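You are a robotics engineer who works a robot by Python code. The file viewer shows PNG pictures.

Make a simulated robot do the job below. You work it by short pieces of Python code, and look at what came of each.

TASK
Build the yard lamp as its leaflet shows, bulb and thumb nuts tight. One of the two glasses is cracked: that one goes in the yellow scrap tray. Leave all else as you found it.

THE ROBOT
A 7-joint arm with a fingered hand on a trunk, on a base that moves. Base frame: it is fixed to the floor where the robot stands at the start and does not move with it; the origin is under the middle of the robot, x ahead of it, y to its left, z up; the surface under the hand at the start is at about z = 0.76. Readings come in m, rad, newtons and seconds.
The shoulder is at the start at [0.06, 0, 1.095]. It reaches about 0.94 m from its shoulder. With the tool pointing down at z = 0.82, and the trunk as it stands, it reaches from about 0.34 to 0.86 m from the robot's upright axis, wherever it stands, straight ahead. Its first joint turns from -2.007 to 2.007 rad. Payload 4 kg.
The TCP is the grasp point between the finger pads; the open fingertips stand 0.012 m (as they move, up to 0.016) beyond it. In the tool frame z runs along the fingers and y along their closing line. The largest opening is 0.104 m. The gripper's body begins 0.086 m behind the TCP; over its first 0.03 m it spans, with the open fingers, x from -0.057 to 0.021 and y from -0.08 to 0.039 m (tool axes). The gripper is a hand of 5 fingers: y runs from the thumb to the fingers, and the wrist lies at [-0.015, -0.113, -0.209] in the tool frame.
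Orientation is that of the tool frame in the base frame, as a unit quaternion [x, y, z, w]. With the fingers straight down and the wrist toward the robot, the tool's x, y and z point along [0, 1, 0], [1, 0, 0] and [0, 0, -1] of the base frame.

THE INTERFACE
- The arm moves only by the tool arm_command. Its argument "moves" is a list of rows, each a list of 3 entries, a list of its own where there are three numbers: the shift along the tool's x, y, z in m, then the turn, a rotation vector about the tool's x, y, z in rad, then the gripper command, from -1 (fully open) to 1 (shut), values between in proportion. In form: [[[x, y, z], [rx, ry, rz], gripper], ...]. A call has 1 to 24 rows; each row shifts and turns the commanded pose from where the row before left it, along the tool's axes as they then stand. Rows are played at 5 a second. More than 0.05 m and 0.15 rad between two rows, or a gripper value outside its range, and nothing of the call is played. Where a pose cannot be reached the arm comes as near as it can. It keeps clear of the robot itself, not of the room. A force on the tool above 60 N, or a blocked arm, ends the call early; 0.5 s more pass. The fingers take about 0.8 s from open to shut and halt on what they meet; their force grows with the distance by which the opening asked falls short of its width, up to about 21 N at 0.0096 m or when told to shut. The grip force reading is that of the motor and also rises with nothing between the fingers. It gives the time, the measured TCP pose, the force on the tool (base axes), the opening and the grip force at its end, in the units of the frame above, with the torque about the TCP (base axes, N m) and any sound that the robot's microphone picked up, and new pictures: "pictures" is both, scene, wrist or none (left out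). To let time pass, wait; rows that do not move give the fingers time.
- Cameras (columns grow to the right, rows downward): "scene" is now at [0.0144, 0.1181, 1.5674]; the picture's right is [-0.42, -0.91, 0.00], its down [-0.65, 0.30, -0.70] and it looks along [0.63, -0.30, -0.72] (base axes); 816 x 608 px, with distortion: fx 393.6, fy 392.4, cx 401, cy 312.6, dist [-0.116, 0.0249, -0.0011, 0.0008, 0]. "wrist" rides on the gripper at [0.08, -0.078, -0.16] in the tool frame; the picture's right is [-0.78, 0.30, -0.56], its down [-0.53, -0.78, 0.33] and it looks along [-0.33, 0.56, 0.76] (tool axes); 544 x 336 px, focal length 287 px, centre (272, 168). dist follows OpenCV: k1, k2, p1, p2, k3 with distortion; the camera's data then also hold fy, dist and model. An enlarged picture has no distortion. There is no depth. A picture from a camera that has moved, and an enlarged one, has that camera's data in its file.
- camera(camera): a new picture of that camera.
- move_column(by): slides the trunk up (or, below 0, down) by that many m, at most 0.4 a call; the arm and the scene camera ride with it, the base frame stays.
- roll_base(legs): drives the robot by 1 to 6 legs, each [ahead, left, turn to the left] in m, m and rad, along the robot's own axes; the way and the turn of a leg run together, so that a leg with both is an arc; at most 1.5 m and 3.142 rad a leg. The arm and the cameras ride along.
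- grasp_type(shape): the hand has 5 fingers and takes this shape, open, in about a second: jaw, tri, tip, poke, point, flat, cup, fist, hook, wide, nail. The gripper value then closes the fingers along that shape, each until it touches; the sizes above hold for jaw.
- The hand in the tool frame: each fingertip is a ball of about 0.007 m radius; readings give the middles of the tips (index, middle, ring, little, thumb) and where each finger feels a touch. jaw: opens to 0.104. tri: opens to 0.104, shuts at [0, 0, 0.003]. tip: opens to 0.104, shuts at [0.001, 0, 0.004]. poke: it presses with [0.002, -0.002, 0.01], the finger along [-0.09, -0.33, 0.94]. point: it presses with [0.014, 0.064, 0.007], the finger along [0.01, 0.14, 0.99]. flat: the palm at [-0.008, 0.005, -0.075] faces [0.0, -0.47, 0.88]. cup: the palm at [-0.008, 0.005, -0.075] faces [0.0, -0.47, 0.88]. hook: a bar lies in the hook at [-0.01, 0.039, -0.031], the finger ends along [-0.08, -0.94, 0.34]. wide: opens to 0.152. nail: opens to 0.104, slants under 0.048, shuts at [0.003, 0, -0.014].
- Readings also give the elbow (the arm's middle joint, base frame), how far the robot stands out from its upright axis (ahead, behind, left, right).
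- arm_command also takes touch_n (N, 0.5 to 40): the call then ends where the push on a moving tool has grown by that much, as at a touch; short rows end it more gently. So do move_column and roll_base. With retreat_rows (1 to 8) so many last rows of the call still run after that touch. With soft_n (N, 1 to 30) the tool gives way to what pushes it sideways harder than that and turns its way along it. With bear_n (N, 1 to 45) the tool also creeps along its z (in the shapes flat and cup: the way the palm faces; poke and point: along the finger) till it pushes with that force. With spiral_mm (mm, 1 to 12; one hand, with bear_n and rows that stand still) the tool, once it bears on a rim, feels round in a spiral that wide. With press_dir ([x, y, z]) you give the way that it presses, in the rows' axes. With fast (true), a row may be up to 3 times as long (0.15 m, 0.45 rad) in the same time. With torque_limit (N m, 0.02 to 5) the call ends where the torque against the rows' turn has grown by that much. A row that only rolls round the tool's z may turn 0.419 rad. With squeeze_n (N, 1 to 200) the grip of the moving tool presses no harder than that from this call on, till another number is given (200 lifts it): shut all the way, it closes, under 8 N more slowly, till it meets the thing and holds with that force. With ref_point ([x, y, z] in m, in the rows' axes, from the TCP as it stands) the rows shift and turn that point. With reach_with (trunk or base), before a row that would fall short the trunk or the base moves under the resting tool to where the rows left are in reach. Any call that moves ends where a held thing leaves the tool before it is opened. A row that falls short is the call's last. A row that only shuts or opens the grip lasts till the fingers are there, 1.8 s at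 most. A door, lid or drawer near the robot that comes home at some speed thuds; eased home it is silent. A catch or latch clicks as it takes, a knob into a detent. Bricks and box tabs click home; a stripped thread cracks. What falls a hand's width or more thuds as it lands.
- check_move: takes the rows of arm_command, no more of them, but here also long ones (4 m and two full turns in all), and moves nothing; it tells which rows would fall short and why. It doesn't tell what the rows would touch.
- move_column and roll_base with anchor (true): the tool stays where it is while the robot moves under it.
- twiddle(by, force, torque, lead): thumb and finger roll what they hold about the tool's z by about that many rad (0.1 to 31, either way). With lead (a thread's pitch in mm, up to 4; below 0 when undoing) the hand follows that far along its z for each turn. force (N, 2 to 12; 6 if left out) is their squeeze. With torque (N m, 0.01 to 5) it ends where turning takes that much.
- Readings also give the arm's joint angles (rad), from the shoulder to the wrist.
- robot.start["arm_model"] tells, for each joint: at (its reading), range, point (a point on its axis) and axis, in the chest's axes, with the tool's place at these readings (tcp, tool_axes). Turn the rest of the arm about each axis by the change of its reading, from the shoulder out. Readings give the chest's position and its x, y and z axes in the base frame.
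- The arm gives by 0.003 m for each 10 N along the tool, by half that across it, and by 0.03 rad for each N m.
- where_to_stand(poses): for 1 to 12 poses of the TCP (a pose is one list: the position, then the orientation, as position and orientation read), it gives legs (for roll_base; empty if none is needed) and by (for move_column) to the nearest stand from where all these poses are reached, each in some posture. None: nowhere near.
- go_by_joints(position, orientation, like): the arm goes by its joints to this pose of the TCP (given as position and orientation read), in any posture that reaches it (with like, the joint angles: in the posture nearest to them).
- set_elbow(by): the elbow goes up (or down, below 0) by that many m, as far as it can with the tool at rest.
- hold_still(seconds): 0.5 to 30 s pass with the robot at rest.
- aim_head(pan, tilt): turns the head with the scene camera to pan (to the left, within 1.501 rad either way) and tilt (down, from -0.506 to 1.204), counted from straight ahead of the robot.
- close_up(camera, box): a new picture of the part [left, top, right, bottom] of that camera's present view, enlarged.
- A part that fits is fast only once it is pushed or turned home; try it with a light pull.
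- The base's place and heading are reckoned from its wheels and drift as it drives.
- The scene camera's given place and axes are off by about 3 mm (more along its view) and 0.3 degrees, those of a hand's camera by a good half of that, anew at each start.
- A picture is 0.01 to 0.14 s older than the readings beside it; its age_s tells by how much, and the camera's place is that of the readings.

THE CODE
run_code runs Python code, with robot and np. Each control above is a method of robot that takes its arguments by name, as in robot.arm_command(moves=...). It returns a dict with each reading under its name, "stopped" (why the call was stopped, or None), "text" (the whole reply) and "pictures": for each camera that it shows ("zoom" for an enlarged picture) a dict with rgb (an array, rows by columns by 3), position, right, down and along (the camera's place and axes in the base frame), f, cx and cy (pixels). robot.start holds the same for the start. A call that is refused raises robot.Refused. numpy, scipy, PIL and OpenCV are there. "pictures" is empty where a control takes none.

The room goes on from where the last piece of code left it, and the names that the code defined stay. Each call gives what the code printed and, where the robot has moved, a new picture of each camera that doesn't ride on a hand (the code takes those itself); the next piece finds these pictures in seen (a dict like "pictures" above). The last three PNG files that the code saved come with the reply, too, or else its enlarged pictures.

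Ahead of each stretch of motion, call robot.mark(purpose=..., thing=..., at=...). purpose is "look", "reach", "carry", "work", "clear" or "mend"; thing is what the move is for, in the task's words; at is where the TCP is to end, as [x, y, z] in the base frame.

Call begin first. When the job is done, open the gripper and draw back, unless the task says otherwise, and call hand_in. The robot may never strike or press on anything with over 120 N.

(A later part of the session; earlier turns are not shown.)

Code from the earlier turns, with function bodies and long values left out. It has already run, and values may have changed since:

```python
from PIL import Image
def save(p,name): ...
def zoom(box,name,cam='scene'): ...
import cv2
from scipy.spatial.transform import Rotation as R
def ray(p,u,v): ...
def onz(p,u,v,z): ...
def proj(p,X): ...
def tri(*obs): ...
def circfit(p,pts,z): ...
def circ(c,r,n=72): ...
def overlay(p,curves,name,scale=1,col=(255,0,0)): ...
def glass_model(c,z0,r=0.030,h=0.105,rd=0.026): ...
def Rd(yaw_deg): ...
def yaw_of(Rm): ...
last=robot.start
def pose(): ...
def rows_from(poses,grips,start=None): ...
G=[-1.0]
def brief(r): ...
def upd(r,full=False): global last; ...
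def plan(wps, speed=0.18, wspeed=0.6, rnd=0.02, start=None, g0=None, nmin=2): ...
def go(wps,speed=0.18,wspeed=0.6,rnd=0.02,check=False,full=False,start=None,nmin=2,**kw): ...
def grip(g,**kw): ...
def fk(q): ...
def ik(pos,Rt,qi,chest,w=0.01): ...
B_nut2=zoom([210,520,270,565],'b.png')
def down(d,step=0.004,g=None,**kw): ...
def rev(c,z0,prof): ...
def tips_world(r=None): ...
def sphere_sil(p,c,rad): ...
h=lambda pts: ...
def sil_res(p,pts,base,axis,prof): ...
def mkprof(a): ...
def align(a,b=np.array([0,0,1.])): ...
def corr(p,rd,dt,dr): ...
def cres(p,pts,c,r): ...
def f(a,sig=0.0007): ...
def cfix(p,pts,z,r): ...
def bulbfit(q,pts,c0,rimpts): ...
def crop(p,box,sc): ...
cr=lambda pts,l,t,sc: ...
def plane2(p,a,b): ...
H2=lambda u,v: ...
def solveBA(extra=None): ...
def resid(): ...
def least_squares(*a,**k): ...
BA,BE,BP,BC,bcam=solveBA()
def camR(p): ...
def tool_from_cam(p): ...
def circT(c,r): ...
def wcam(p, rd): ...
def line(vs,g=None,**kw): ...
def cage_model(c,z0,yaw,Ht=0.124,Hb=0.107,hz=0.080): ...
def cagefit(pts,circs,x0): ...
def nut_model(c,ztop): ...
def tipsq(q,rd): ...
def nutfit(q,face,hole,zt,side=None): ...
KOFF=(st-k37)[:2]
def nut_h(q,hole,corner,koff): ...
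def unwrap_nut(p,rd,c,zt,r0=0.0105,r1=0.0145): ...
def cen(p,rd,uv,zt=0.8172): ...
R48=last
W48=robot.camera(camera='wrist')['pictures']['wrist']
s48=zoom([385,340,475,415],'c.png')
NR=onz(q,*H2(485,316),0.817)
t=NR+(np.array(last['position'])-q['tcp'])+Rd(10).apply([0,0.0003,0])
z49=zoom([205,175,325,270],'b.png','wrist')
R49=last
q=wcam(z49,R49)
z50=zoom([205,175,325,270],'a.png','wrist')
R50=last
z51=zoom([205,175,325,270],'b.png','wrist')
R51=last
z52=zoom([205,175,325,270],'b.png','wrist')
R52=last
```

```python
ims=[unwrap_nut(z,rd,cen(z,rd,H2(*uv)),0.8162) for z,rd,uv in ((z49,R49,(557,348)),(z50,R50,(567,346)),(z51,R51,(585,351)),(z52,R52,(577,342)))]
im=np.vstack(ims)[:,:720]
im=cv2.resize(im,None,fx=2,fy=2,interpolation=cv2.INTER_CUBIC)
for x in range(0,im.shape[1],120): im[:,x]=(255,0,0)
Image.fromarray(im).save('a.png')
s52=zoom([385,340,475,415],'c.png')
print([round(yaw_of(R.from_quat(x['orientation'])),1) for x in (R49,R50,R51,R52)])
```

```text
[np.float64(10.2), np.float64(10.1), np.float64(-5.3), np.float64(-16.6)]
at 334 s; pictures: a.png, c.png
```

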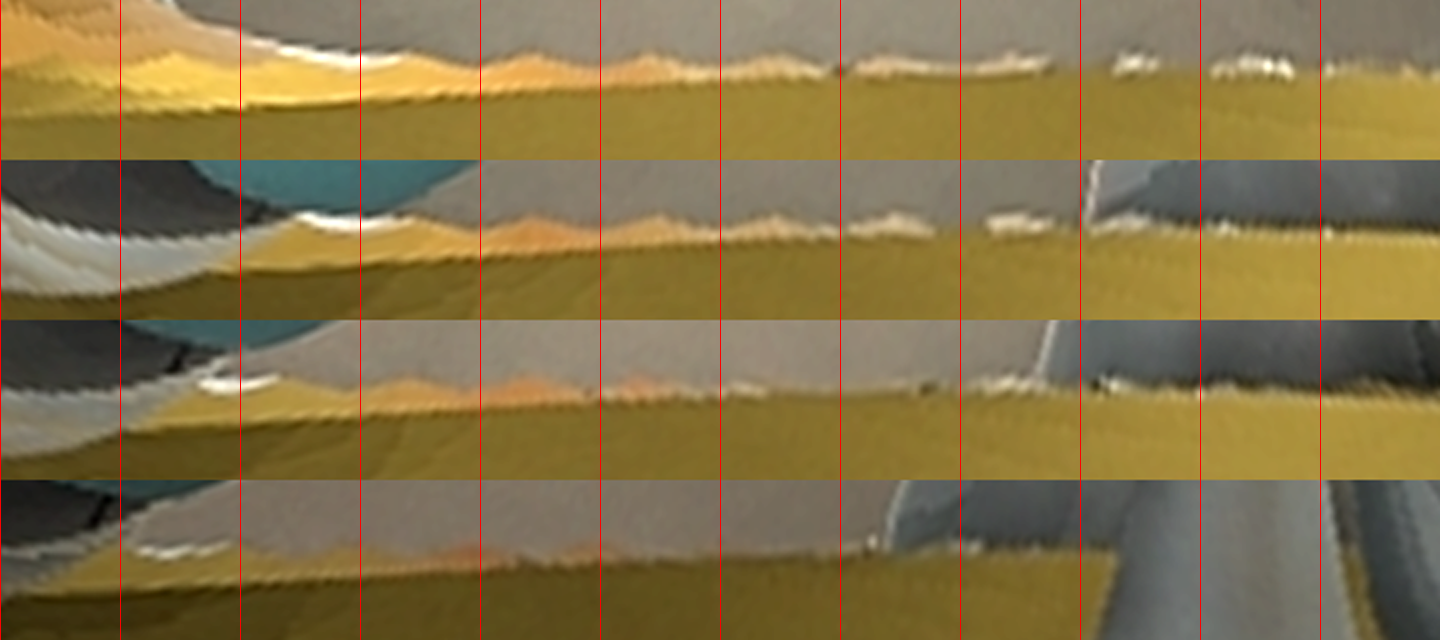

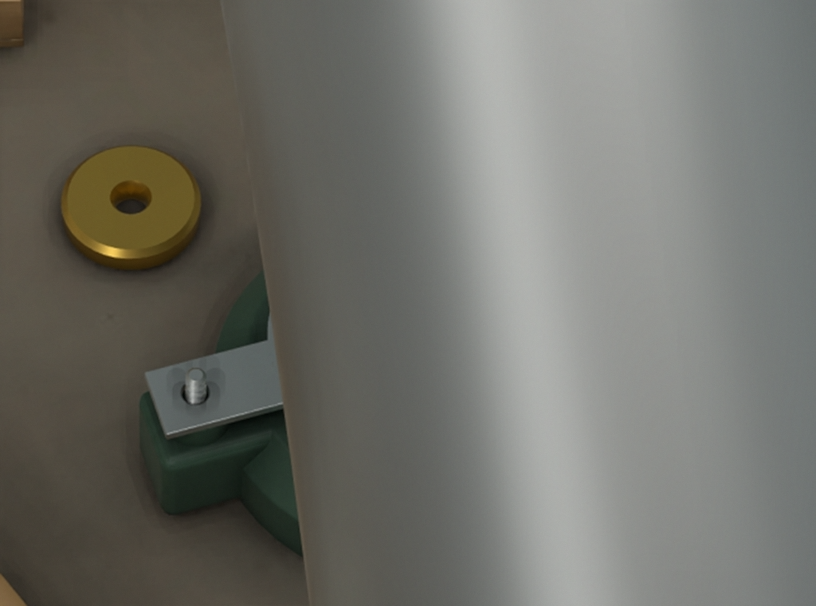

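```python
N2=np.array([0.3773,0.1011,0.7744]);SL=np.array([0.5437,-0.3137,0.812])
p,Rm=pose()
wpA=[([p[0]-0.001,p[1]-0.003,0.87],Rd(-14),0.2),([p[0]-0.01,p[1]-0.003,0.955],Rd(-5)),([0.47,-0.25,0.965],Rd(45)),([0.40,0.0,0.92],Rd(105)),([N2[0],N2[1]-0.005,0.85],Rd(125)),([N2[0],N2[1],0.812],Rd(125))]
wpB=[([N2[0],N2[1],0.7735],Rd(125)),([N2[0],N2[1],0.82],Rd(125)),([0.42,-0.03,0.89],Rd(140)),([0.53,-0.27,0.885],Rd(173)),([SL[0],SL[1]+0.003,0.86],Rd(173)),([SL[0],SL[1],0.842],Rd(173)),([SL[0],SL[1],0.815],Rd(173)),([SL[0],SL[1],0.815],Rd(188)),([SL[0],SL[1],0.815],Rd(155))]
go(wpA,check=True)
go(wpA+wpB,check=True)
qq=np.array(last['joint angles']);ch=np.array(last['chest position'])
for i,(P_,Q_) in enumerate(plan(wpA+wpB)[0]):
    qq,e=ik(P_,Q_,qq,ch)
    if i%3==0: print(P_,round(yaw_of(Q_)),qq.round(2),round(e,3))
```

```text
27 rows
every row is in reach
fingertips at the last pose, as now bent (base frame): [[0.368, 0.108, 0.808], [0.382, 0.12, 0.807], [0.406, 0.114, 0.877], [0.417, 0.119, 0.881], [0.395, 0.089, 0.809]]
51 rows
every row is in reach
fingertips at the last pose, as now bent (base frame): [[0.529, -0.317, 0.812], [0.536, -0.299, 0.811], [0.56, -0.292, 0.88], [0.567, -0.282, 0.884], [0.563, -0.319, 0.813]]
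[ 0.5268 -0.4452  0.8209] -16 [ 0.21  0.79 -0.51  2.1  -0.93 -0.59  0.83] 0.0
[ 0.5215 -0.4477  0.9113] -10 [ 0.22  0.51 -0.56  2.1  -1.49 -0.54  1.19] 0.0
[ 0.5056 -0.4002  0.9574] 7 [ 0.15  0.34 -0.61  2.14 -1.83 -0.67  1.26] 0.0
[ 0.4865 -0.3194  0.9615] 27 [ 0.08  0.25 -0.55  2.23 -1.96 -0.75  1.14] 0.0
[ 0.4665 -0.238   0.9624] 48 [-0.03  0.19 -0.46  2.28 -2.06 -0.81  1.06] 0.0
[ 0.4428 -0.153   0.9475] 68 [-0.15  0.21 -0.33  2.31 -2.07 -0.82  0.94] 0.0
[ 0.419  -0.068   0.9322] 89 [-0.3   0.29 -0.18  2.27 -2.08 -0.81  0.87] 0.0
[0.396  0.0171 0.9069] 109 [-0.45  0.44 -0.04  2.15 -2.11 -0.8   0.83] 0.0
[0.3782 0.0938 0.8407] 124 [-0.58  0.71  0.06  1.96 -2.13 -0.74  0.74] 0.0
[0.3785 0.0975 0.8091] 125 [-0.57  0.81  0.08  1.93 -2.1  -0.7   0.67] 0.0
[0.4043 0.0182 0.8643] 134 [-0.47  0.65 -0.03  1.96 -2.34 -0.96  0.63] 0.0
[ 0.4409 -0.0755  0.889 ] 146 [-0.33  0.63 -0.12  1.88 -2.58 -1.19  0.44] 0.0
[ 0.4854 -0.1727  0.887 ] 160 [-0.19  0.72 -0.18  1.72 -2.79 -1.35  0.18] 0.0
[ 0.5288 -0.2691  0.8812] 172 [-0.2   0.86 -0.44  1.54 -2.85 -1.47 -0.2 ] 0.0
[ 0.5437 -0.3137  0.8184] 176 [-0.13  1.04 -0.46  1.43 -2.85 -1.4  -0.32] 0.0
[ 0.5437 -0.3137  0.815 ] -180 [-0.2   1.07 -0.54  1.44 -2.82 -1.39 -0.42] 0.0
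[ 0.5437 -0.3137  0.815 ] 160 [-0.12  1.08 -0.55  1.42 -2.65 -1.46 -0.22] 0.0
at 334 s; pictures: scene
```

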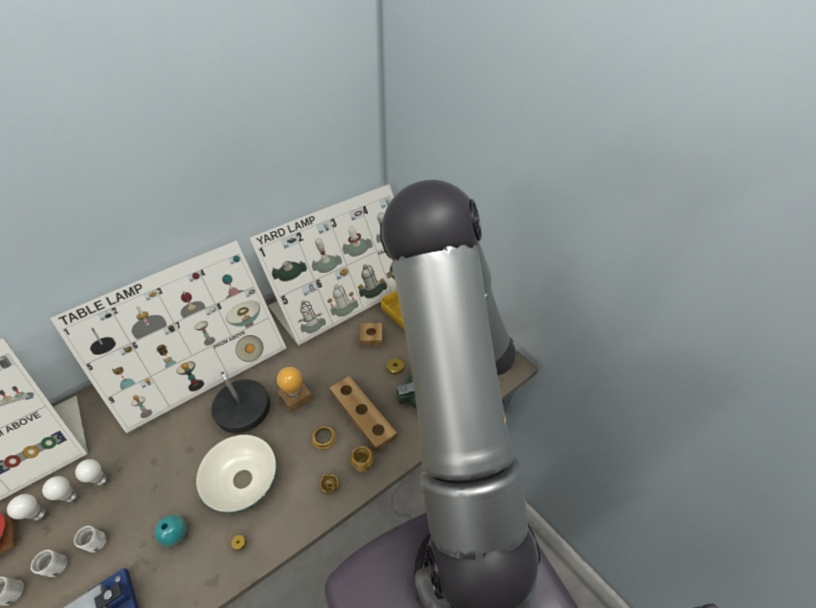

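```python
robot.mark(purpose='clear',thing='first thumb nut',at=[0.517,-0.448,0.955])
r=grip(0.2)
robot.mark(purpose='reach',thing='second thumb nut',at=[N2[0],N2[1],0.7735])
p,Rm=pose()
wpA=[([p[0]-0.001,p[1]-0.003,0.87],Rd(-14),0.2),([p[0]-0.01,p[1]-0.003,0.96],Rd(-5)),([0.47,-0.25,0.965],Rd(45)),([0.40,0.0,0.92],Rd(105)),([N2[0],N2[1]-0.005,0.85],Rd(125)),([N2[0],N2[1],0.815],Rd(125))]
print(len(plan(wpA,0.21,0.71,0.012)[0]))
r=go(wpA,speed=0.21,wspeed=0.71,rnd=0.012)
r=upd(robot.grasp_type(shape='tip'),True);G[0]=-1
W53=robot.camera(camera='wrist')['pictures']['wrist'];R53=last
overlay(wcam(W53,R53),nut_model(N2,0.7744),'a.png',2)
z53=zoom([195,195,285,265],'b.png','wrist');overlay(wcam(z53,R53),nut_model(N2,0.7744)[3:],'b.png',2)
s53=zoom([385,340,475,415],'c.png')
```

```text
t: 335.5
position: [0.5265, -0.4433, 0.8138]
orientation: [0.804, 0.595, 0.002, -0.003]
wrist_force: [0.1, 0.7, -0.1]
mean force: [0.07, -0.5, -0.28]
moment: [0.01, -0.02, 0.0]
finger_gap: 0.0417
gripper_force: 0.0
shape: tri
fingertips: [[0.0092, 0.0279, 0.0043], [-0.0081, 0.0283, 0.0029], [-0.0244, -0.0057, -0.0563], [-0.0362, -0.008, -0.0622], [-0.0009, -0.0284, 0.003]]
joint angles: [0.206, 0.81, -0.51, 2.101, -0.895, -0.593, 0.82]
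elbow: [0.3904, -0.2712, 1.3359]
joints allow a turn about the tool's z of: [3.84, -5.76]
trunk travel left (down, up): [-0.676, 0.314]
robot x, y, heading: [0.0812, -0.2233, 0.007]
stands out: [0.506, 0.276, 0.276, 0.292]
chest position: [0.0828, -0.2209, 1.0956]
chest axes: [[1.0, 0.0072, -0.0014], [-0.0072, 1.0, 0.0], [0.0014, 0.0, 1.0]]
head pan, tilt: [-0.436, 0.798]
24
t 340.7 pos [0.3787, 0.1005, 0.812] yaw 124.7 F [-0.3, 0.3, -0.4] M [0.04, 0.01, -0.01] gap 0.0417 gf 0.0 stop None
t: 341.6
position: [0.3787, 0.1003, 0.812]
orientation: [-0.298, 0.954, -0.003, 0.0]
wrist_force: [-0.2, 0.2, 0.2]
moment: [0.0, 0.01, 0.01]
finger_gap: 0.0945
gripper_force: 0.1
shape: tip
fingertips: [[0.0005, 0.0539, 0.0044], [-0.0091, -0.0044, -0.0418], [-0.0248, -0.007, -0.0548], [-0.0362, -0.008, -0.0622], [-0.0002, -0.0585, 0.0014]]
joint angles: [-0.538, 0.798, 0.122, 1.925, -2.143, -0.672, 0.717]
elbow: [0.3561, -0.0917, 1.3403]
trunk travel left (down, up): [-0.676, 0.314]
robot x, y, heading: [0.0812, -0.2233, 0.007]
stands out: [0.436, 0.276, 0.376, 0.276]
chest position: [0.0824, -0.2198, 1.0959]
chest axes: [[1.0, 0.0072, -0.0013], [-0.0072, 1.0, -0.0016], [0.0012, 0.0016, 1.0]]
head pan, tilt: [-0.436, 0.798]
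at 344 s; pictures: scene, a.png, b.png, c.png
```

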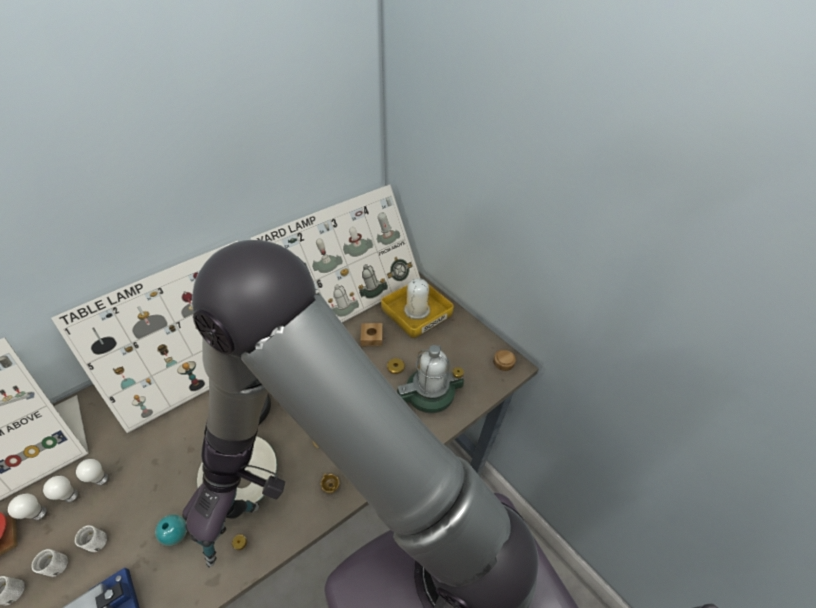

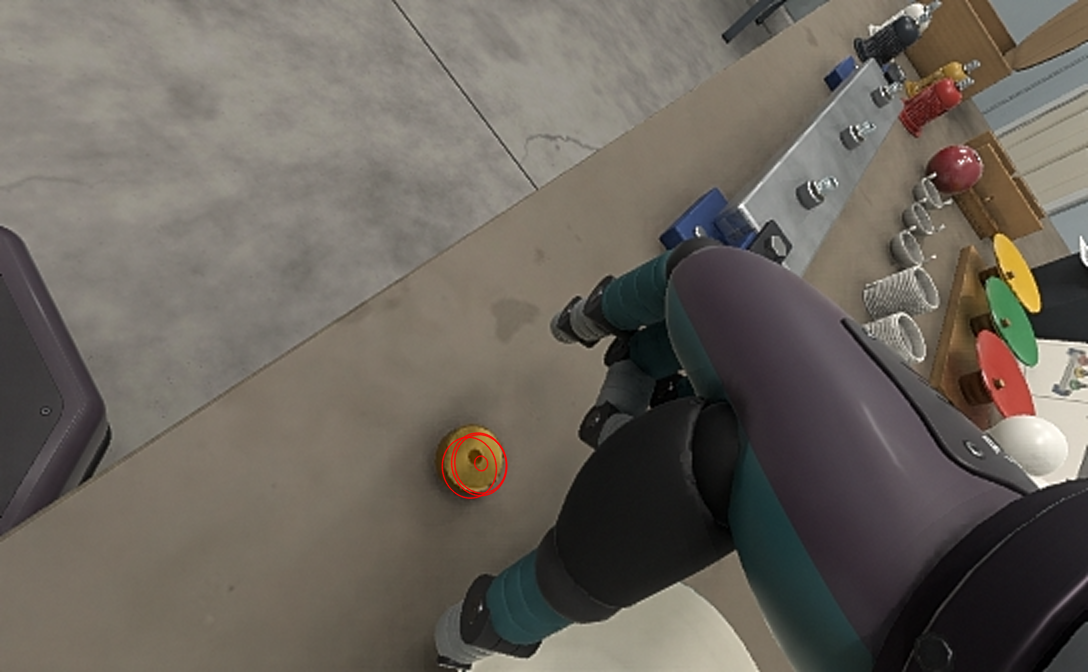

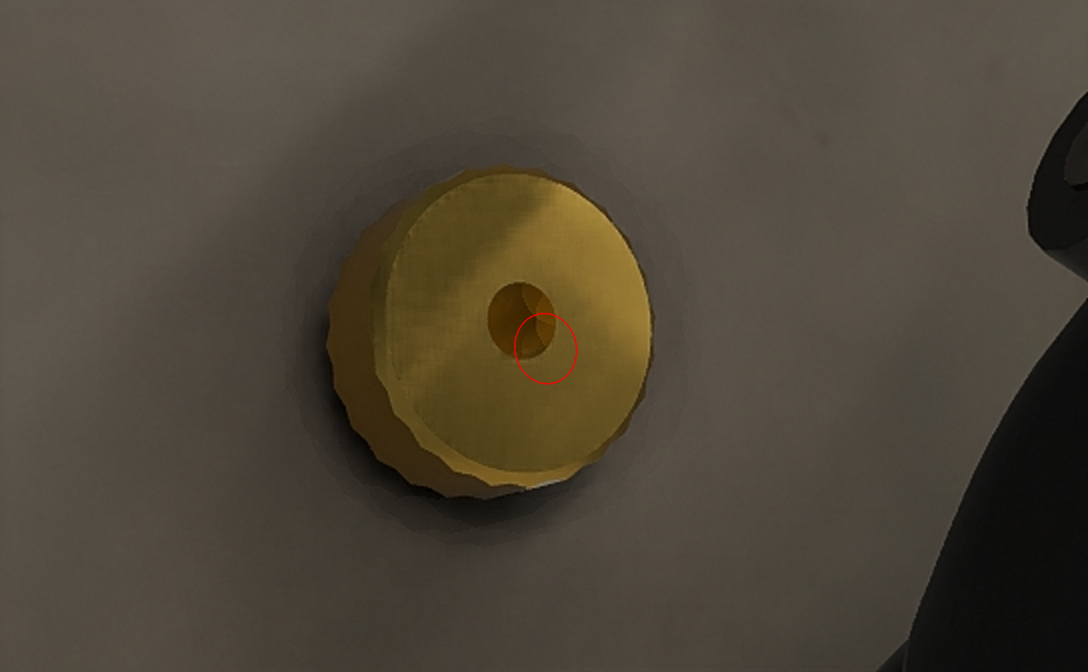

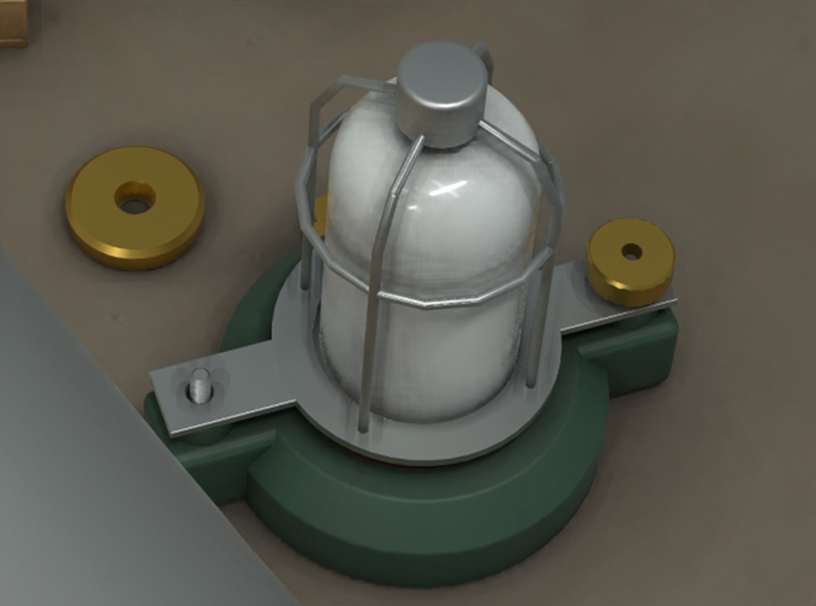

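```python
q=wcam(z53,R53);n2=onz(q,*H2(522,320),0.7744);print(n2,q['tcp'],tri((q,*H2(522,320)),(bcam('s2',B_nut2),396,285)))
qs=bcam('s17',s53);SLs=onz(qs,200,374,0.812);print(SLs,onz(qs,632,252,0.817))
t=n2-Rd(125).apply([0.0003,-0.0002,0])+(np.array(last['position'])-q['tcp'])
r=go([([t[0],t[1],0.797],Rd(125),0.0),([t[0],t[1],0.7742],Rd(125),0.3)],speed=0.035,rnd=0.004,full=True)
z54=zoom([225,185,315,260],'b.png','wrist');R54=last;q=wcam(z54,R54);print(q['tcp'])
tw=tipsq(q,R54)
overlay(q,nut_model(n2,0.7744)[3:]+[sphere_sil(q,tw[i],0.007) for i in (0,4)],'b.png',2)
s54=zoom([210,515,274,563],'a.png')
```

```text
[0.3744 0.1004 0.7744] [0.3785 0.1007 0.8119] (array([0.3749, 0.0992, 0.7783]), [0.0011966583702925056, 0.001196658370292401])
[ 0.544  -0.3135  0.812 ] [ 0.5268 -0.4441  0.817 ]
t: 347.7
position: [0.3756, 0.1011, 0.7732]
orientation: [-0.303, 0.953, 0.001, -0.001]
wrist_force: [-0.7, 0.0, 0.3]
moment: [-0.02, 0.0, -0.01]
finger_gap: 0.0336
gripper_force: 0.1
shape: tip
fingertips: [[0.0, 0.0219, 0.0043], [-0.0085, -0.004, -0.0477], [-0.0255, -0.0061, -0.0558], [-0.0377, -0.0077, -0.0635], [0.0005, -0.0234, 0.0035]]
joint angles: [-0.499, 0.908, 0.168, 1.902, -2.105, -0.614, 0.62]
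elbow: [0.3822, -0.0904, 1.3132]
joints allow a turn about the tool's z of: [0.349, -3.142]
trunk travel left (down, up): [-0.676, 0.314]
robot x, y, heading: [0.0812, -0.2233, 0.007]
stands out: [0.437, 0.276, 0.374, 0.276]
chest position: [0.0828, -0.22, 1.0955]
chest axes: [[1.0, 0.0072, -0.0013], [-0.0072, 1.0, -0.0016], [0.0013, 0.0016, 1.0]]
head pan, tilt: [-0.436, 0.798]
[0.3751 0.1015 0.7732]
at 348 s; pictures: scene, b.png, a.png
```

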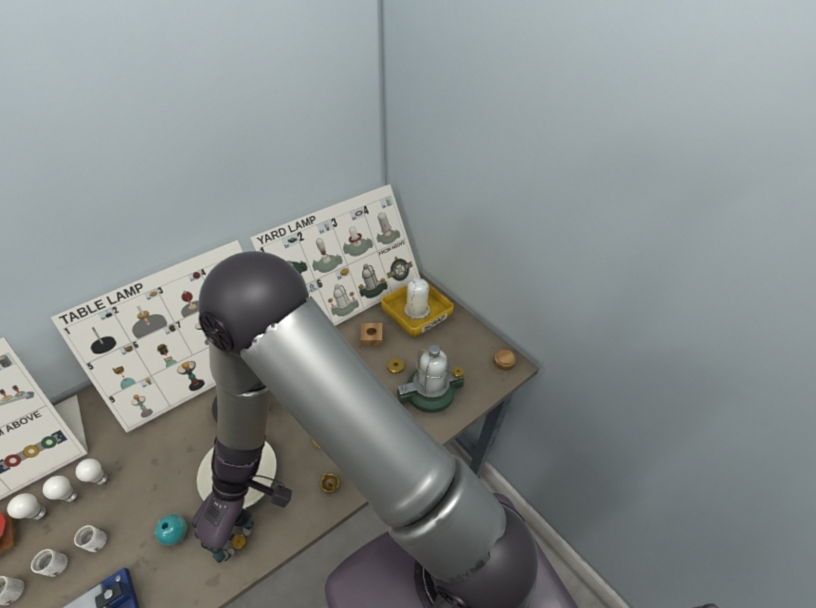

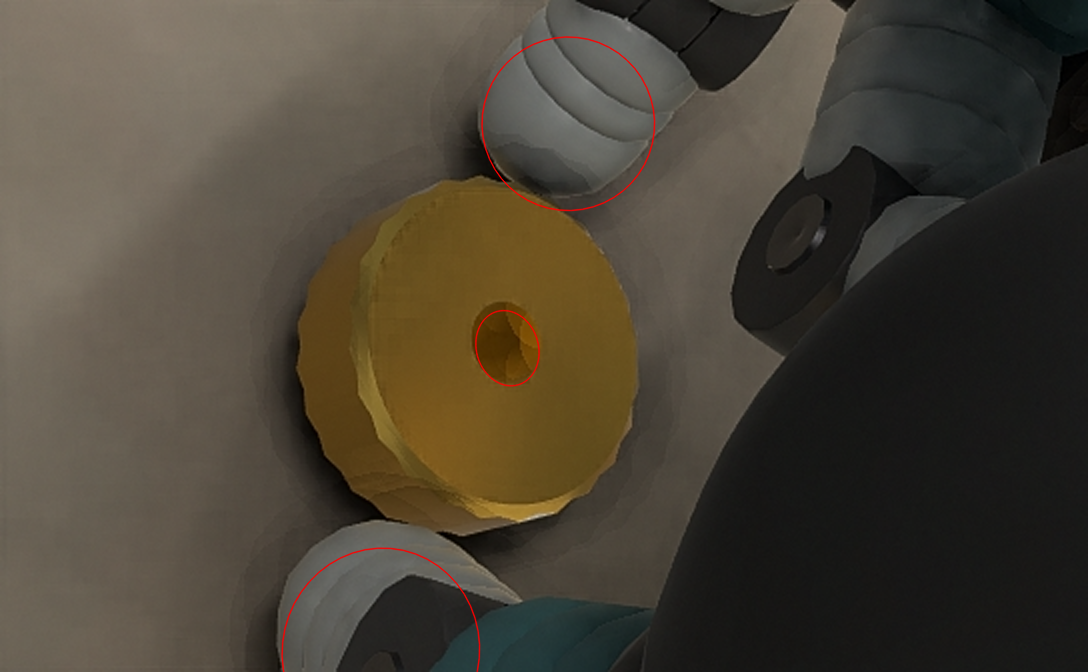

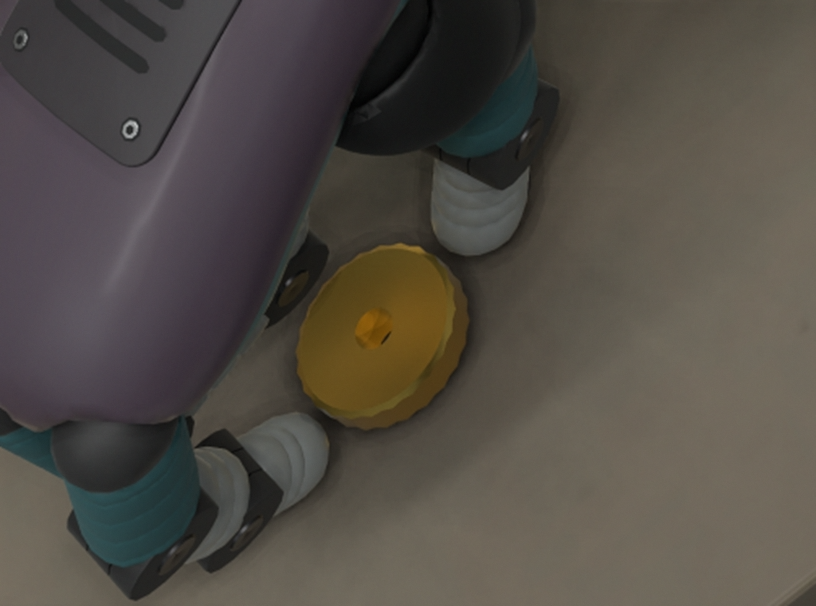

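```python
r=upd(robot.arm_command(moves=[[[0,0,0],[0,0,0],1.0]]*3,squeeze_n=7),True);G[0]=1.0
z55=zoom([225,185,315,260],'a.png','wrist');R55=last;q=wcam(z55,R55);print(q['tcp']);ZT2=0.7744-q['tcp'][2]
overlay(z55,[],'a.png',2)
ok=(r['finger_gap']>0.02 and r['gripper_force']>3 and r['touch'][0] is not None and r['touch'][4] is not None)
print(ok)
if ok:
    SL=np.array([0.5438,-0.3136,0.812])
    robot.mark(purpose='carry',thing='second thumb nut to the left stud',at=[SL[0],SL[1],0.821])
    p,Rm=pose()
    wp=[([p[0],p[1],0.82],Rd(125)),([0.42,-0.03,0.89],Rd(140)),([0.53,-0.265,0.885],Rd(173)),([SL[0],SL[1]+0.006,0.865],Rd(173)),([SL[0],SL[1],0.845],Rd(173))]
    r=go(wp,speed=0.16,rnd=0.012,full=True)
    z56=zoom([205,185,315,270],'b.png','wrist');R56=last;q=wcam(z56,R56);print(q['tcp'])
    overlay(q,[SL[None]],'b.png',2)
    s56=zoom([375,340,465,415],'c.png')
```

```text
t: 349.5
position: [0.3753, 0.1014, 0.7733]
orientation: [-0.303, 0.953, 0.001, -0.001]
wrist_force: [0.0, -0.2, 0.2]
mean force: [0.09, -0.02, 0.06]
moment: [0.01, -0.01, -0.03]
finger_gap: 0.022
gripper_force: 7.0
shape: tip
fingertips: [[-0.0003, 0.0179, 0.0043], [-0.0087, -0.0026, -0.0549], [-0.0256, -0.0073, -0.0633], [-0.0365, -0.007, -0.068], [-0.0002, -0.0179, 0.0029]]
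touch: [[-0.0007, 0.0127, 0.0034], -, -, -, [-0.0001, -0.0114, 0.0033]]
joint angles: [-0.499, 0.906, 0.168, 1.902, -2.105, -0.613, 0.62]
elbow: [0.3822, -0.0904, 1.3132]
joints allow a turn about the tool's z of: [0.349, -3.142]
trunk travel left (down, up): [-0.676, 0.314]
robot x, y, heading: [0.0812, -0.2233, 0.007]
stands out: [0.436, 0.276, 0.374, 0.276]
chest position: [0.0828, -0.22, 1.0955]
chest axes: [[1.0, 0.0072, -0.0013], [-0.0072, 1.0, -0.0016], [0.0013, 0.0016, 1.0]]
head pan, tilt: [-0.436, 0.798]
[0.3748 0.1018 0.7733]
True
t: 353.9
position: [0.5436, -0.3141, 0.8453]
orientation: [-0.663, 0.749, 0.001, 0.0]
wrist_force: [0.5, -0.2, -0.2]
moment: [0.04, 0.01, 0.03]
finger_gap: 0.0212
gripper_force: 7.5
shape: tip
fingertips: [[-0.0003, 0.0179, 0.0043], [-0.0088, -0.0022, -0.0579], [-0.0251, -0.004, -0.0665], [-0.0371, -0.0049, -0.0705], [-0.0002, -0.0179, 0.0029]]
touch: [[0.0008, 0.013, 0.0042], -, -, -, [-0.0003, -0.0123, 0.0025]]
joint angles: [-0.305, 1.101, -0.791, 1.449, -2.606, -1.529, -0.48]
elbow: [0.4383, -0.1258, 1.2575]
joints allow a turn about the tool's z of: [6.283, -2.618]
trunk travel left (down, up): [-0.676, 0.314]
robot x, y, heading: [0.0812, -0.2233, 0.007]
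stands out: [0.642, 0.276, 0.276, 0.276]
chest position: [0.0839, -0.2216, 1.0953]
chest axes: [[1.0, 0.0072, -0.002], [-0.0072, 1.0, -0.0007], [0.002, 0.0007, 1.0]]
head pan, tilt: [-0.436, 0.798]
[ 0.5429 -0.3136  0.8457]
at 354 s; pictures: scene, a.png, b.png, c.png
```

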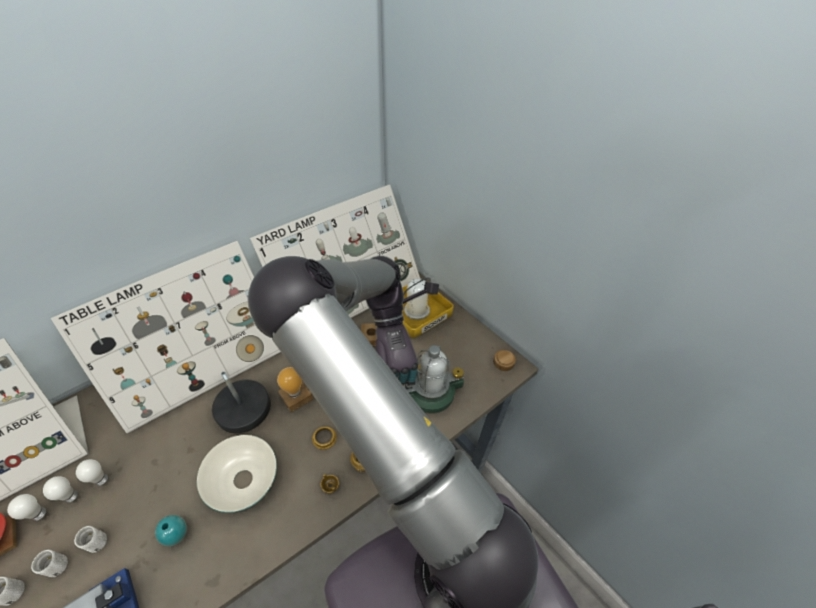

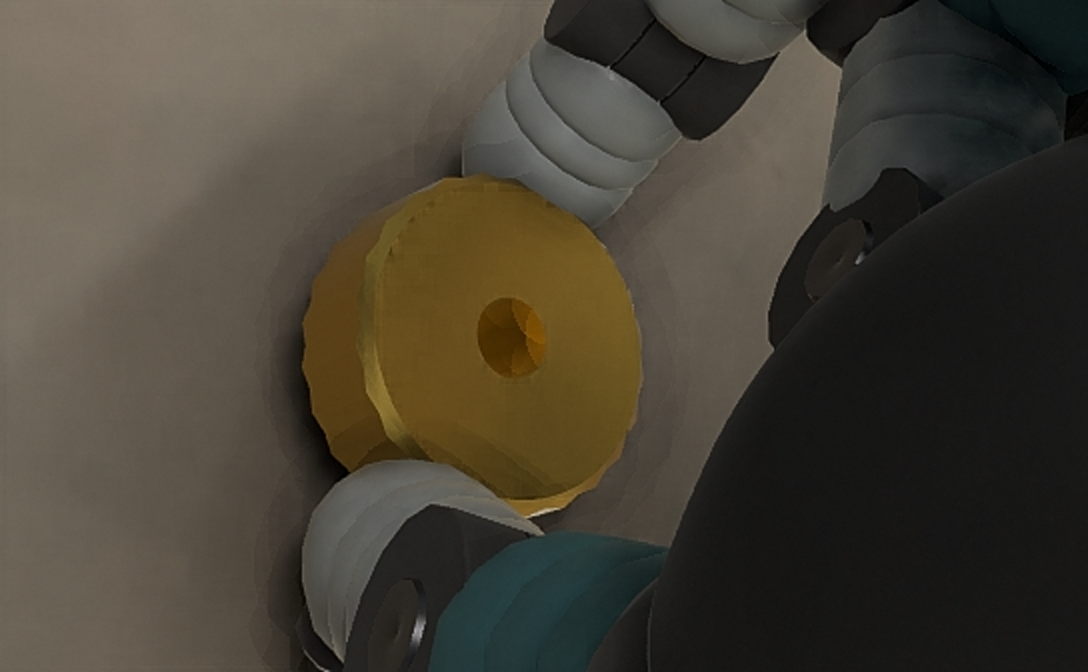

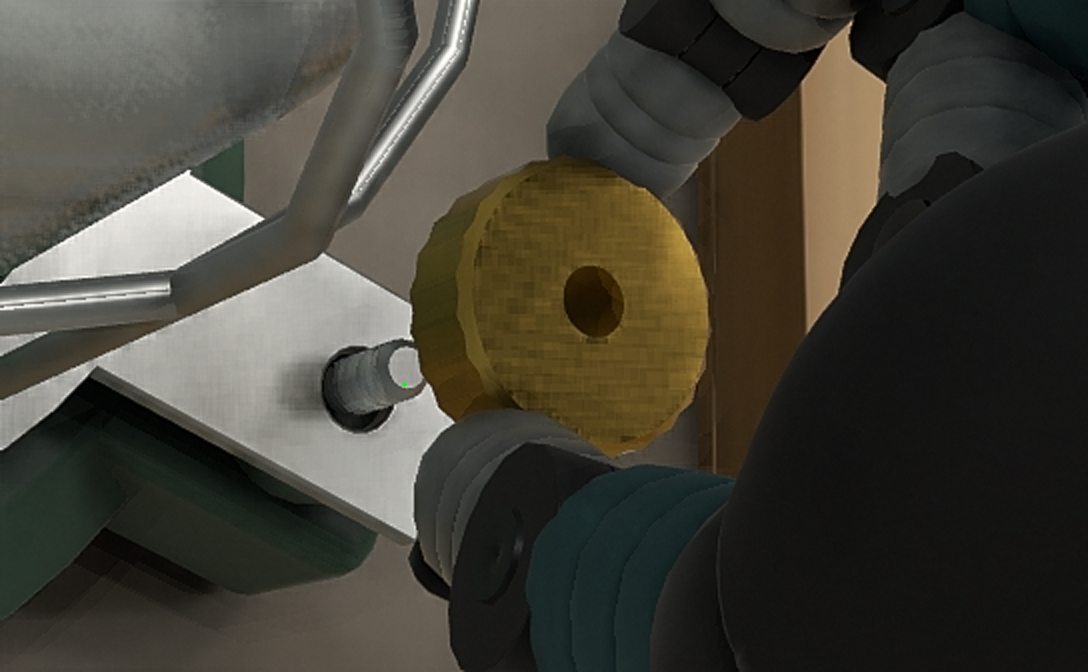

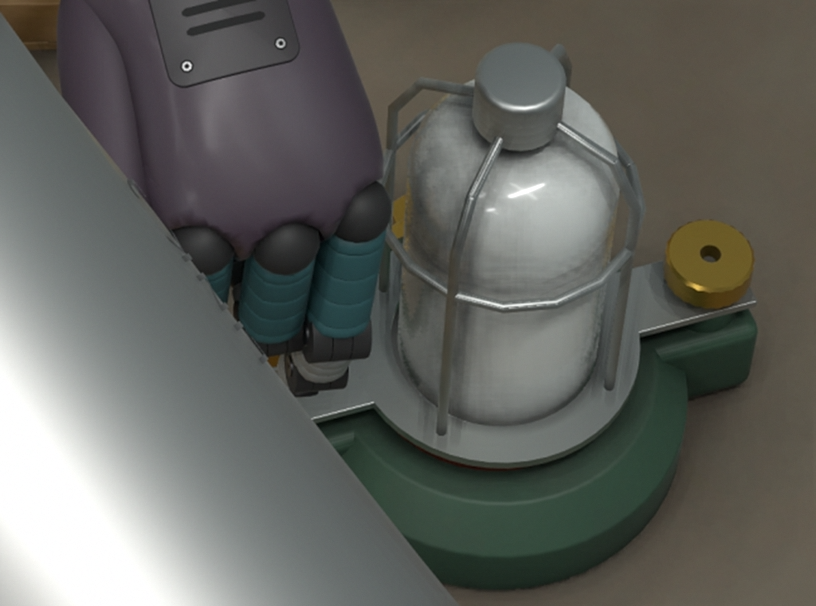

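```python
face56=h([(472,280),(483,222),(520,178),(570,162),(628,176),(678,222),(706,300),(700,375),(668,424),(620,446),(500,378),(480,330)])
a,e=nutfit(q,face56,H2(594,301),q['tcp'][2]+ZT2);print(a,e,q['R'].inv().apply(a[:3]-q['tcp']))
stL=onz(q,*H2(407,367),0.812);k56=onz(q,*H2(98,367),0.8025);KOFFL=(stL-k56)[:2]
nb=a[:2]-0.5*0.014*a[3:5];d=stL[:2]-nb;print('stud',stL,'nut bottom',nb,'needed',d)
p,Rm=pose()
r=go([([p[0]+d[0],p[1]+d[1],p[2]-0.008],Rm),([p[0]+d[0],p[1]+d[1],p[2]-0.016],Rm)],speed=0.025,rnd=0.002,full=True)
z57=zoom([205,185,315,270],'b.png','wrist');R57=last;q=wcam(z57,R57);print(q['tcp'])
overlay(q,[],'b.png',2)
```

```text
[ 0.5425 -0.3146  0.8468 -0.0423  0.0218  0.0122] [ 0.03  0.14 -0.02 -0.11  0.02  0.14 -0.09 -0.02  0.01  0.03 -0.02 -0.11
 -0.02 -0.05 -0.02  0.  ] [ 0.0011  0.0002 -0.0011]
stud [ 0.5421 -0.3137  0.812 ] nut bottom [ 0.5428 -0.3148] needed [-0.0007  0.001 ]
t: 355.4
position: [0.5427, -0.3137, 0.8302]
orientation: [-0.662, 0.749, 0.001, 0.0]
wrist_force: [-0.6, -0.7, -0.4]
moment: [0.02, 0.03, -0.03]
finger_gap: 0.0213
gripper_force: 7.0
shape: tip
fingertips: [[-0.0003, 0.0179, 0.0043], [-0.0088, -0.0022, -0.0579], [-0.0251, -0.004, -0.0665], [-0.0371, -0.0049, -0.0705], [-0.0002, -0.0179, 0.0029]]
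touch: [[0.0011, 0.0127, 0.0047], -, -, -, [-0.0001, -0.0119, 0.0023]]
joint angles: [-0.302, 1.129, -0.777, 1.447, -2.59, -1.503, -0.478]
elbow: [0.4426, -0.1272, 1.2468]
joints allow a turn about the tool's z of: [6.283, -2.618]
trunk travel left (down, up): [-0.676, 0.314]
robot x, y, heading: [0.0812, -0.2233, 0.007]
stands out: [0.641, 0.276, 0.276, 0.276]
chest position: [0.0839, -0.2216, 1.0953]
chest axes: [[1.0, 0.0072, -0.0019], [-0.0072, 1.0, -0.0007], [0.0019, 0.0007, 1.0]]
head pan, tilt: [-0.436, 0.798]
[ 0.5423 -0.3129  0.8306]
at 355 s; pictures: scene, b.png
```

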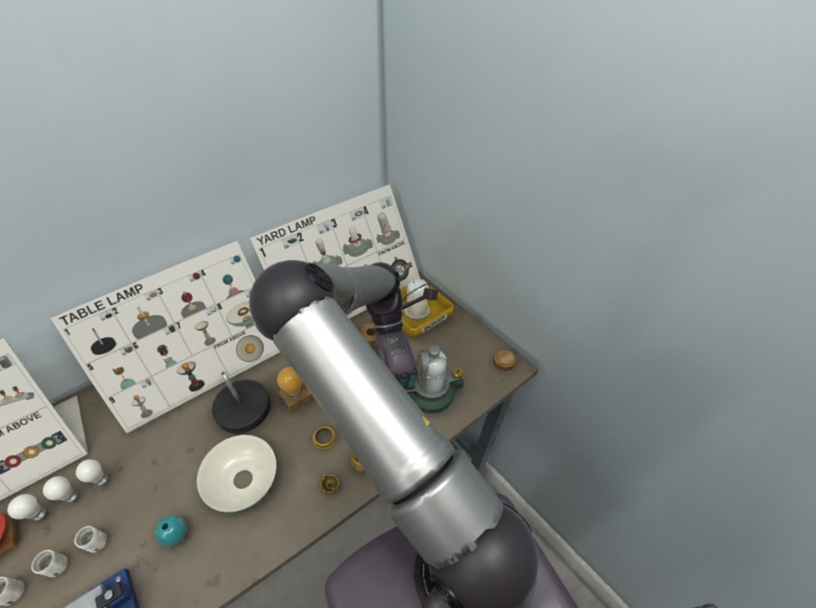

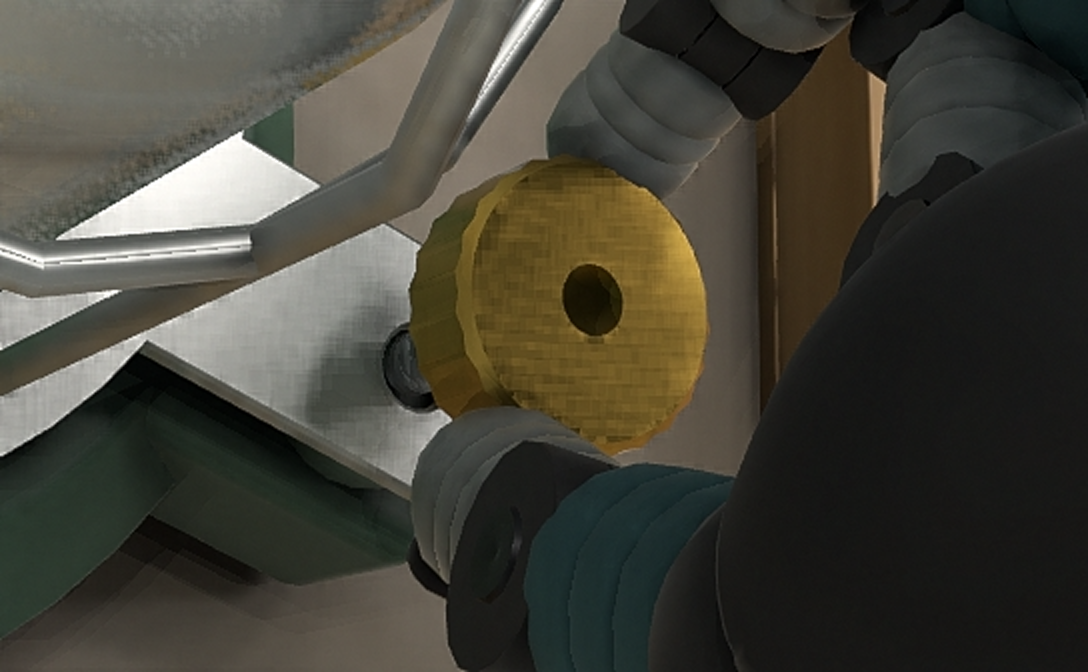

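```python
k57=onz(q,*H2(147,341),0.8025);top=onz(q,*H2(592,300),q['tcp'][2]+ZT2)
d=k57[:2]+KOFFL-(top[:2]-0.5*0.014*a[3:5]);print(k56,k57,'needed',d)
if np.linalg.norm(d)<0.0025:
    r=line([[d[0],d[1],-0.0015]]+[[0,0,-0.0015]]*9,touch_n=2.0)
    z58=zoom([205,185,315,270],'b.png','wrist');R58=last;q=wcam(z58,R58);print(q['tcp'])
    overlay(q,[],'b.png',2)
```

```text
[ 0.5502 -0.34    0.8025] [ 0.5503 -0.3407  0.8025] needed [-0.0001 -0.    ]
t: 357.1
position: [0.5422, -0.3146, 0.8249]
orientation: [-0.662, 0.749, 0.001, 0.0]
wrist_force: [1.7, -0.9, -1.1]
moment: [-0.01, -0.05, 0.02]
finger_gap: 0.0212
gripper_force: 7.2
shape: tip
fingertips: [[0.0002, 0.017, 0.0043], [-0.0088, -0.0022, -0.0579], [-0.0251, -0.004, -0.0665], [-0.0371, -0.0049, -0.0705], [-0.0002, -0.0179, 0.0029]]
touch: [[0.001, 0.0129, 0.0042], -, -, -, [-0.0001, -0.0128, 0.0027]]
joint angles: [-0.298, 1.138, -0.773, 1.447, -2.585, -1.492, -0.478]
elbow: [0.4442, -0.1241, 1.2436]
joints allow a turn about the tool's z of: [6.283, -2.618]
trunk travel left (down, up): [-0.676, 0.314]
robot x, y, heading: [0.0813, -0.2233, 0.007]
stands out: [0.641, 0.276, 0.276, 0.276]
chest position: [0.0841, -0.2216, 1.0953]
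chest axes: [[1.0, 0.0072, -0.0021], [-0.0072, 1.0, -0.0007], [0.0021, 0.0007, 1.0]]
head pan, tilt: [-0.436, 0.798]
stopped in row 6: the force on the tool changed by as much as was asked; the commanded pose now lies on the row's line, as far along as the tool got
[ 0.5414 -0.3135  0.8248]
at 357 s; pictures: scene, b.png
```

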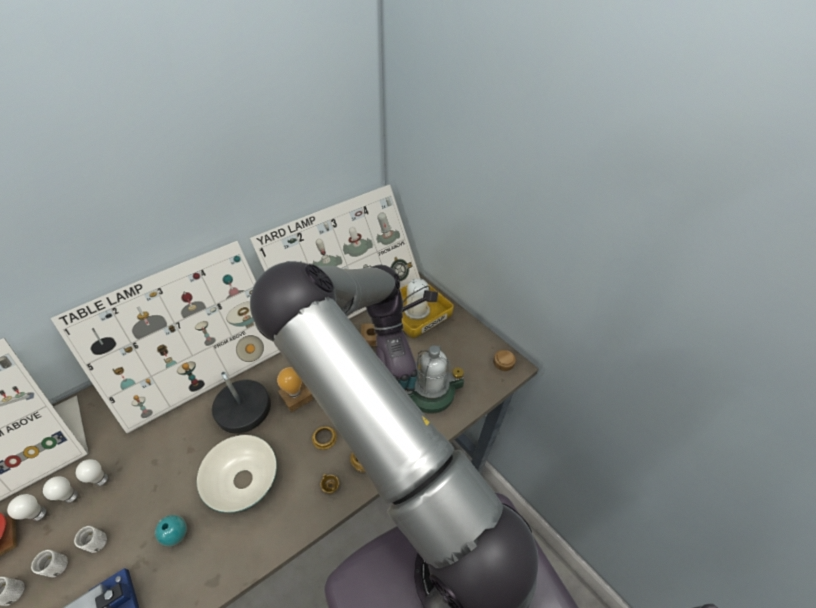

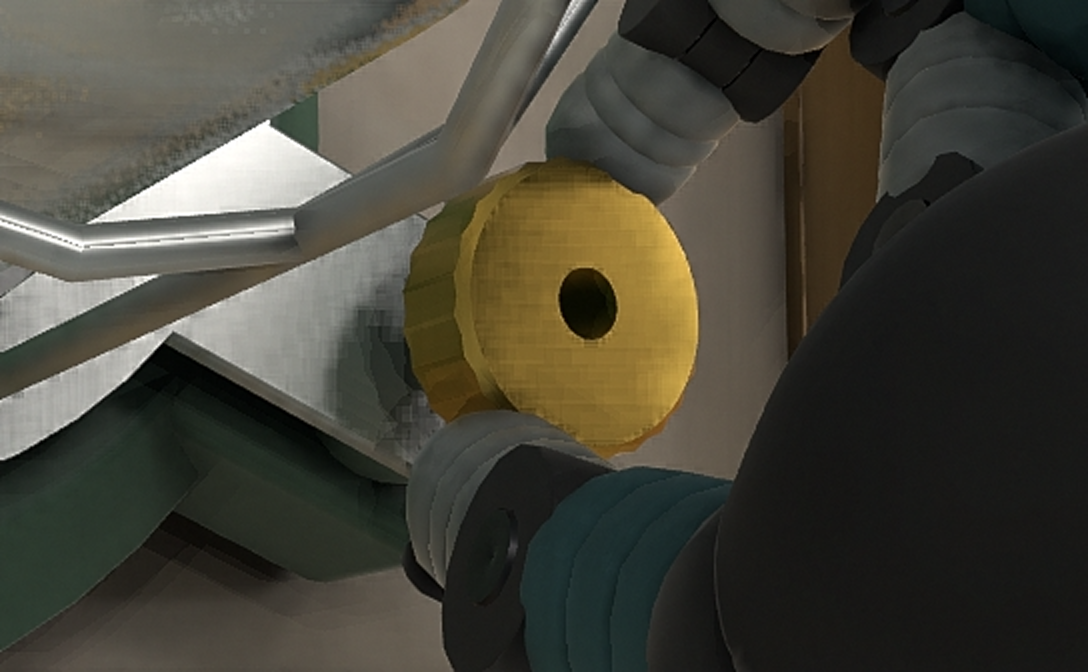

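```python
z58b=zoom([240,195,300,250],'a.png','wrist');overlay(z58b,[],'a.png',2)
face58=h([(470,285),(480,228),(512,184),(560,165),(615,180),(665,228),(696,300),(692,375),(662,425),(620,447),(500,385),(478,335)])
def nutfit2(q,face,hole,zt,r=0.0121):
    def f(a):
        n=np.array([a[3],a[4],1]);n/=np.linalg.norm(n);c=a[:3];out=[]
        for uv in face:
            o,d=ray(q,*uv);X=o+d*((c-o)@n)/(d@n);out.append(np.linalg.norm(X-c)-r)
        o,d=ray(q,*hole);out+=list(np.cross(c-o,d));out.append(c[2]-zt)
        return np.array(out)*1000
    s=least_squares(f,[*onz(q,*hole,zt),0,0],x_scale=[.001]*3+[.02,.02]);return s.x,s.fun.round(2)
a2,e=nutfit2(q,face58,H2(588,303),q['tcp'][2]+ZT2);print(a2,e)
k58=onz(q,*H2(173,332),0.8025);print('stud',k58[:2]+KOFFL,'nut top',a2[:2],'bottom',a2[:2]-0.014*a2[3:5])
```

```text
[ 0.5416 -0.315   0.8259 -0.0811  0.0634] [-0.01 -0.04 -0.07  0.02 -0.05 -0.1   0.11 -0.01 -0.07 -0.05  0.08 -0.03
 -0.01  0.07  0.04 -0.02]
stud [ 0.5415 -0.3149] nut top [ 0.5416 -0.315 ] bottom [ 0.5427 -0.3159]
at 357 s; pictures: a.png
```

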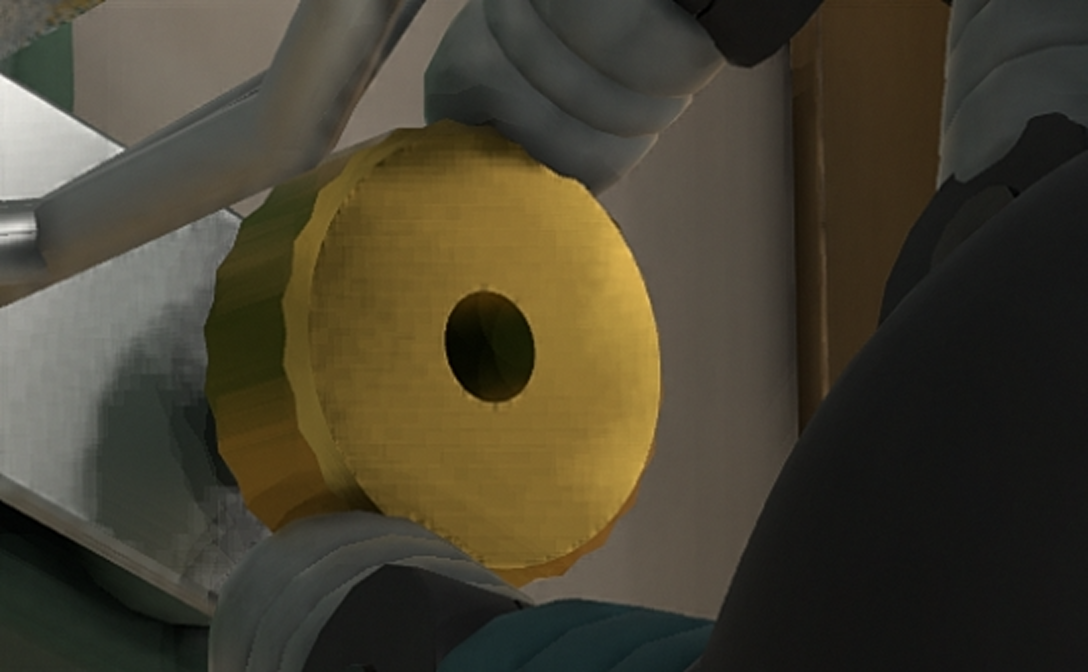

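```python
r=line([[0.0012,-0.001,0],[0,0,0]]+[[0,0,-0.001]]*7,touch_n=2.5)
z59=zoom([205,185,315,270],'b.png','wrist');R59=last;q=wcam(z59,R59);print(q['tcp'])
overlay(q,[],'b.png',2)
```

```text
t: 359.3
position: [0.5438, -0.3136, 0.821]
orientation: [-0.662, 0.749, 0.002, -0.001]
wrist_force: [-1.3, 0.9, 0.7]
moment: [0.03, 0.05, -0.01]
finger_gap: 0.0215
gripper_force: 7.2
shape: tip
fingertips: [[-0.0003, 0.0179, 0.0038], [-0.0088, -0.0022, -0.0579], [-0.0251, -0.004, -0.0665], [-0.0371, -0.0049, -0.0705], [-0.0002, -0.0179, 0.0029]]
touch: [[0.0009, 0.0133, 0.0042], -, -, -, [0.0002, -0.012, 0.0027]]
joint angles: [-0.295, 1.148, -0.77, 1.435, -2.581, -1.494, -0.478]
elbow: [0.4461, -0.129, 1.2418]
joints allow a turn about the tool's z of: [6.283, -2.618]
trunk travel left (down, up): [-0.677, 0.313]
robot x, y, heading: [0.0812, -0.2233, 0.007]
stands out: [0.643, 0.276, 0.276, 0.276]
chest position: [0.0837, -0.2215, 1.0953]
chest axes: [[1.0, 0.0072, -0.0018], [-0.0072, 1.0, -0.0007], [0.0018, 0.0007, 1.0]]
head pan, tilt: [-0.436, 0.798]
stopped in row 9: the force on the tool changed by as much as was asked; the commanded pose now lies on the row's line, as far along as the tool got
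[ 0.543  -0.3131  0.8217]
at 359 s; pictures: scene, b.png
```

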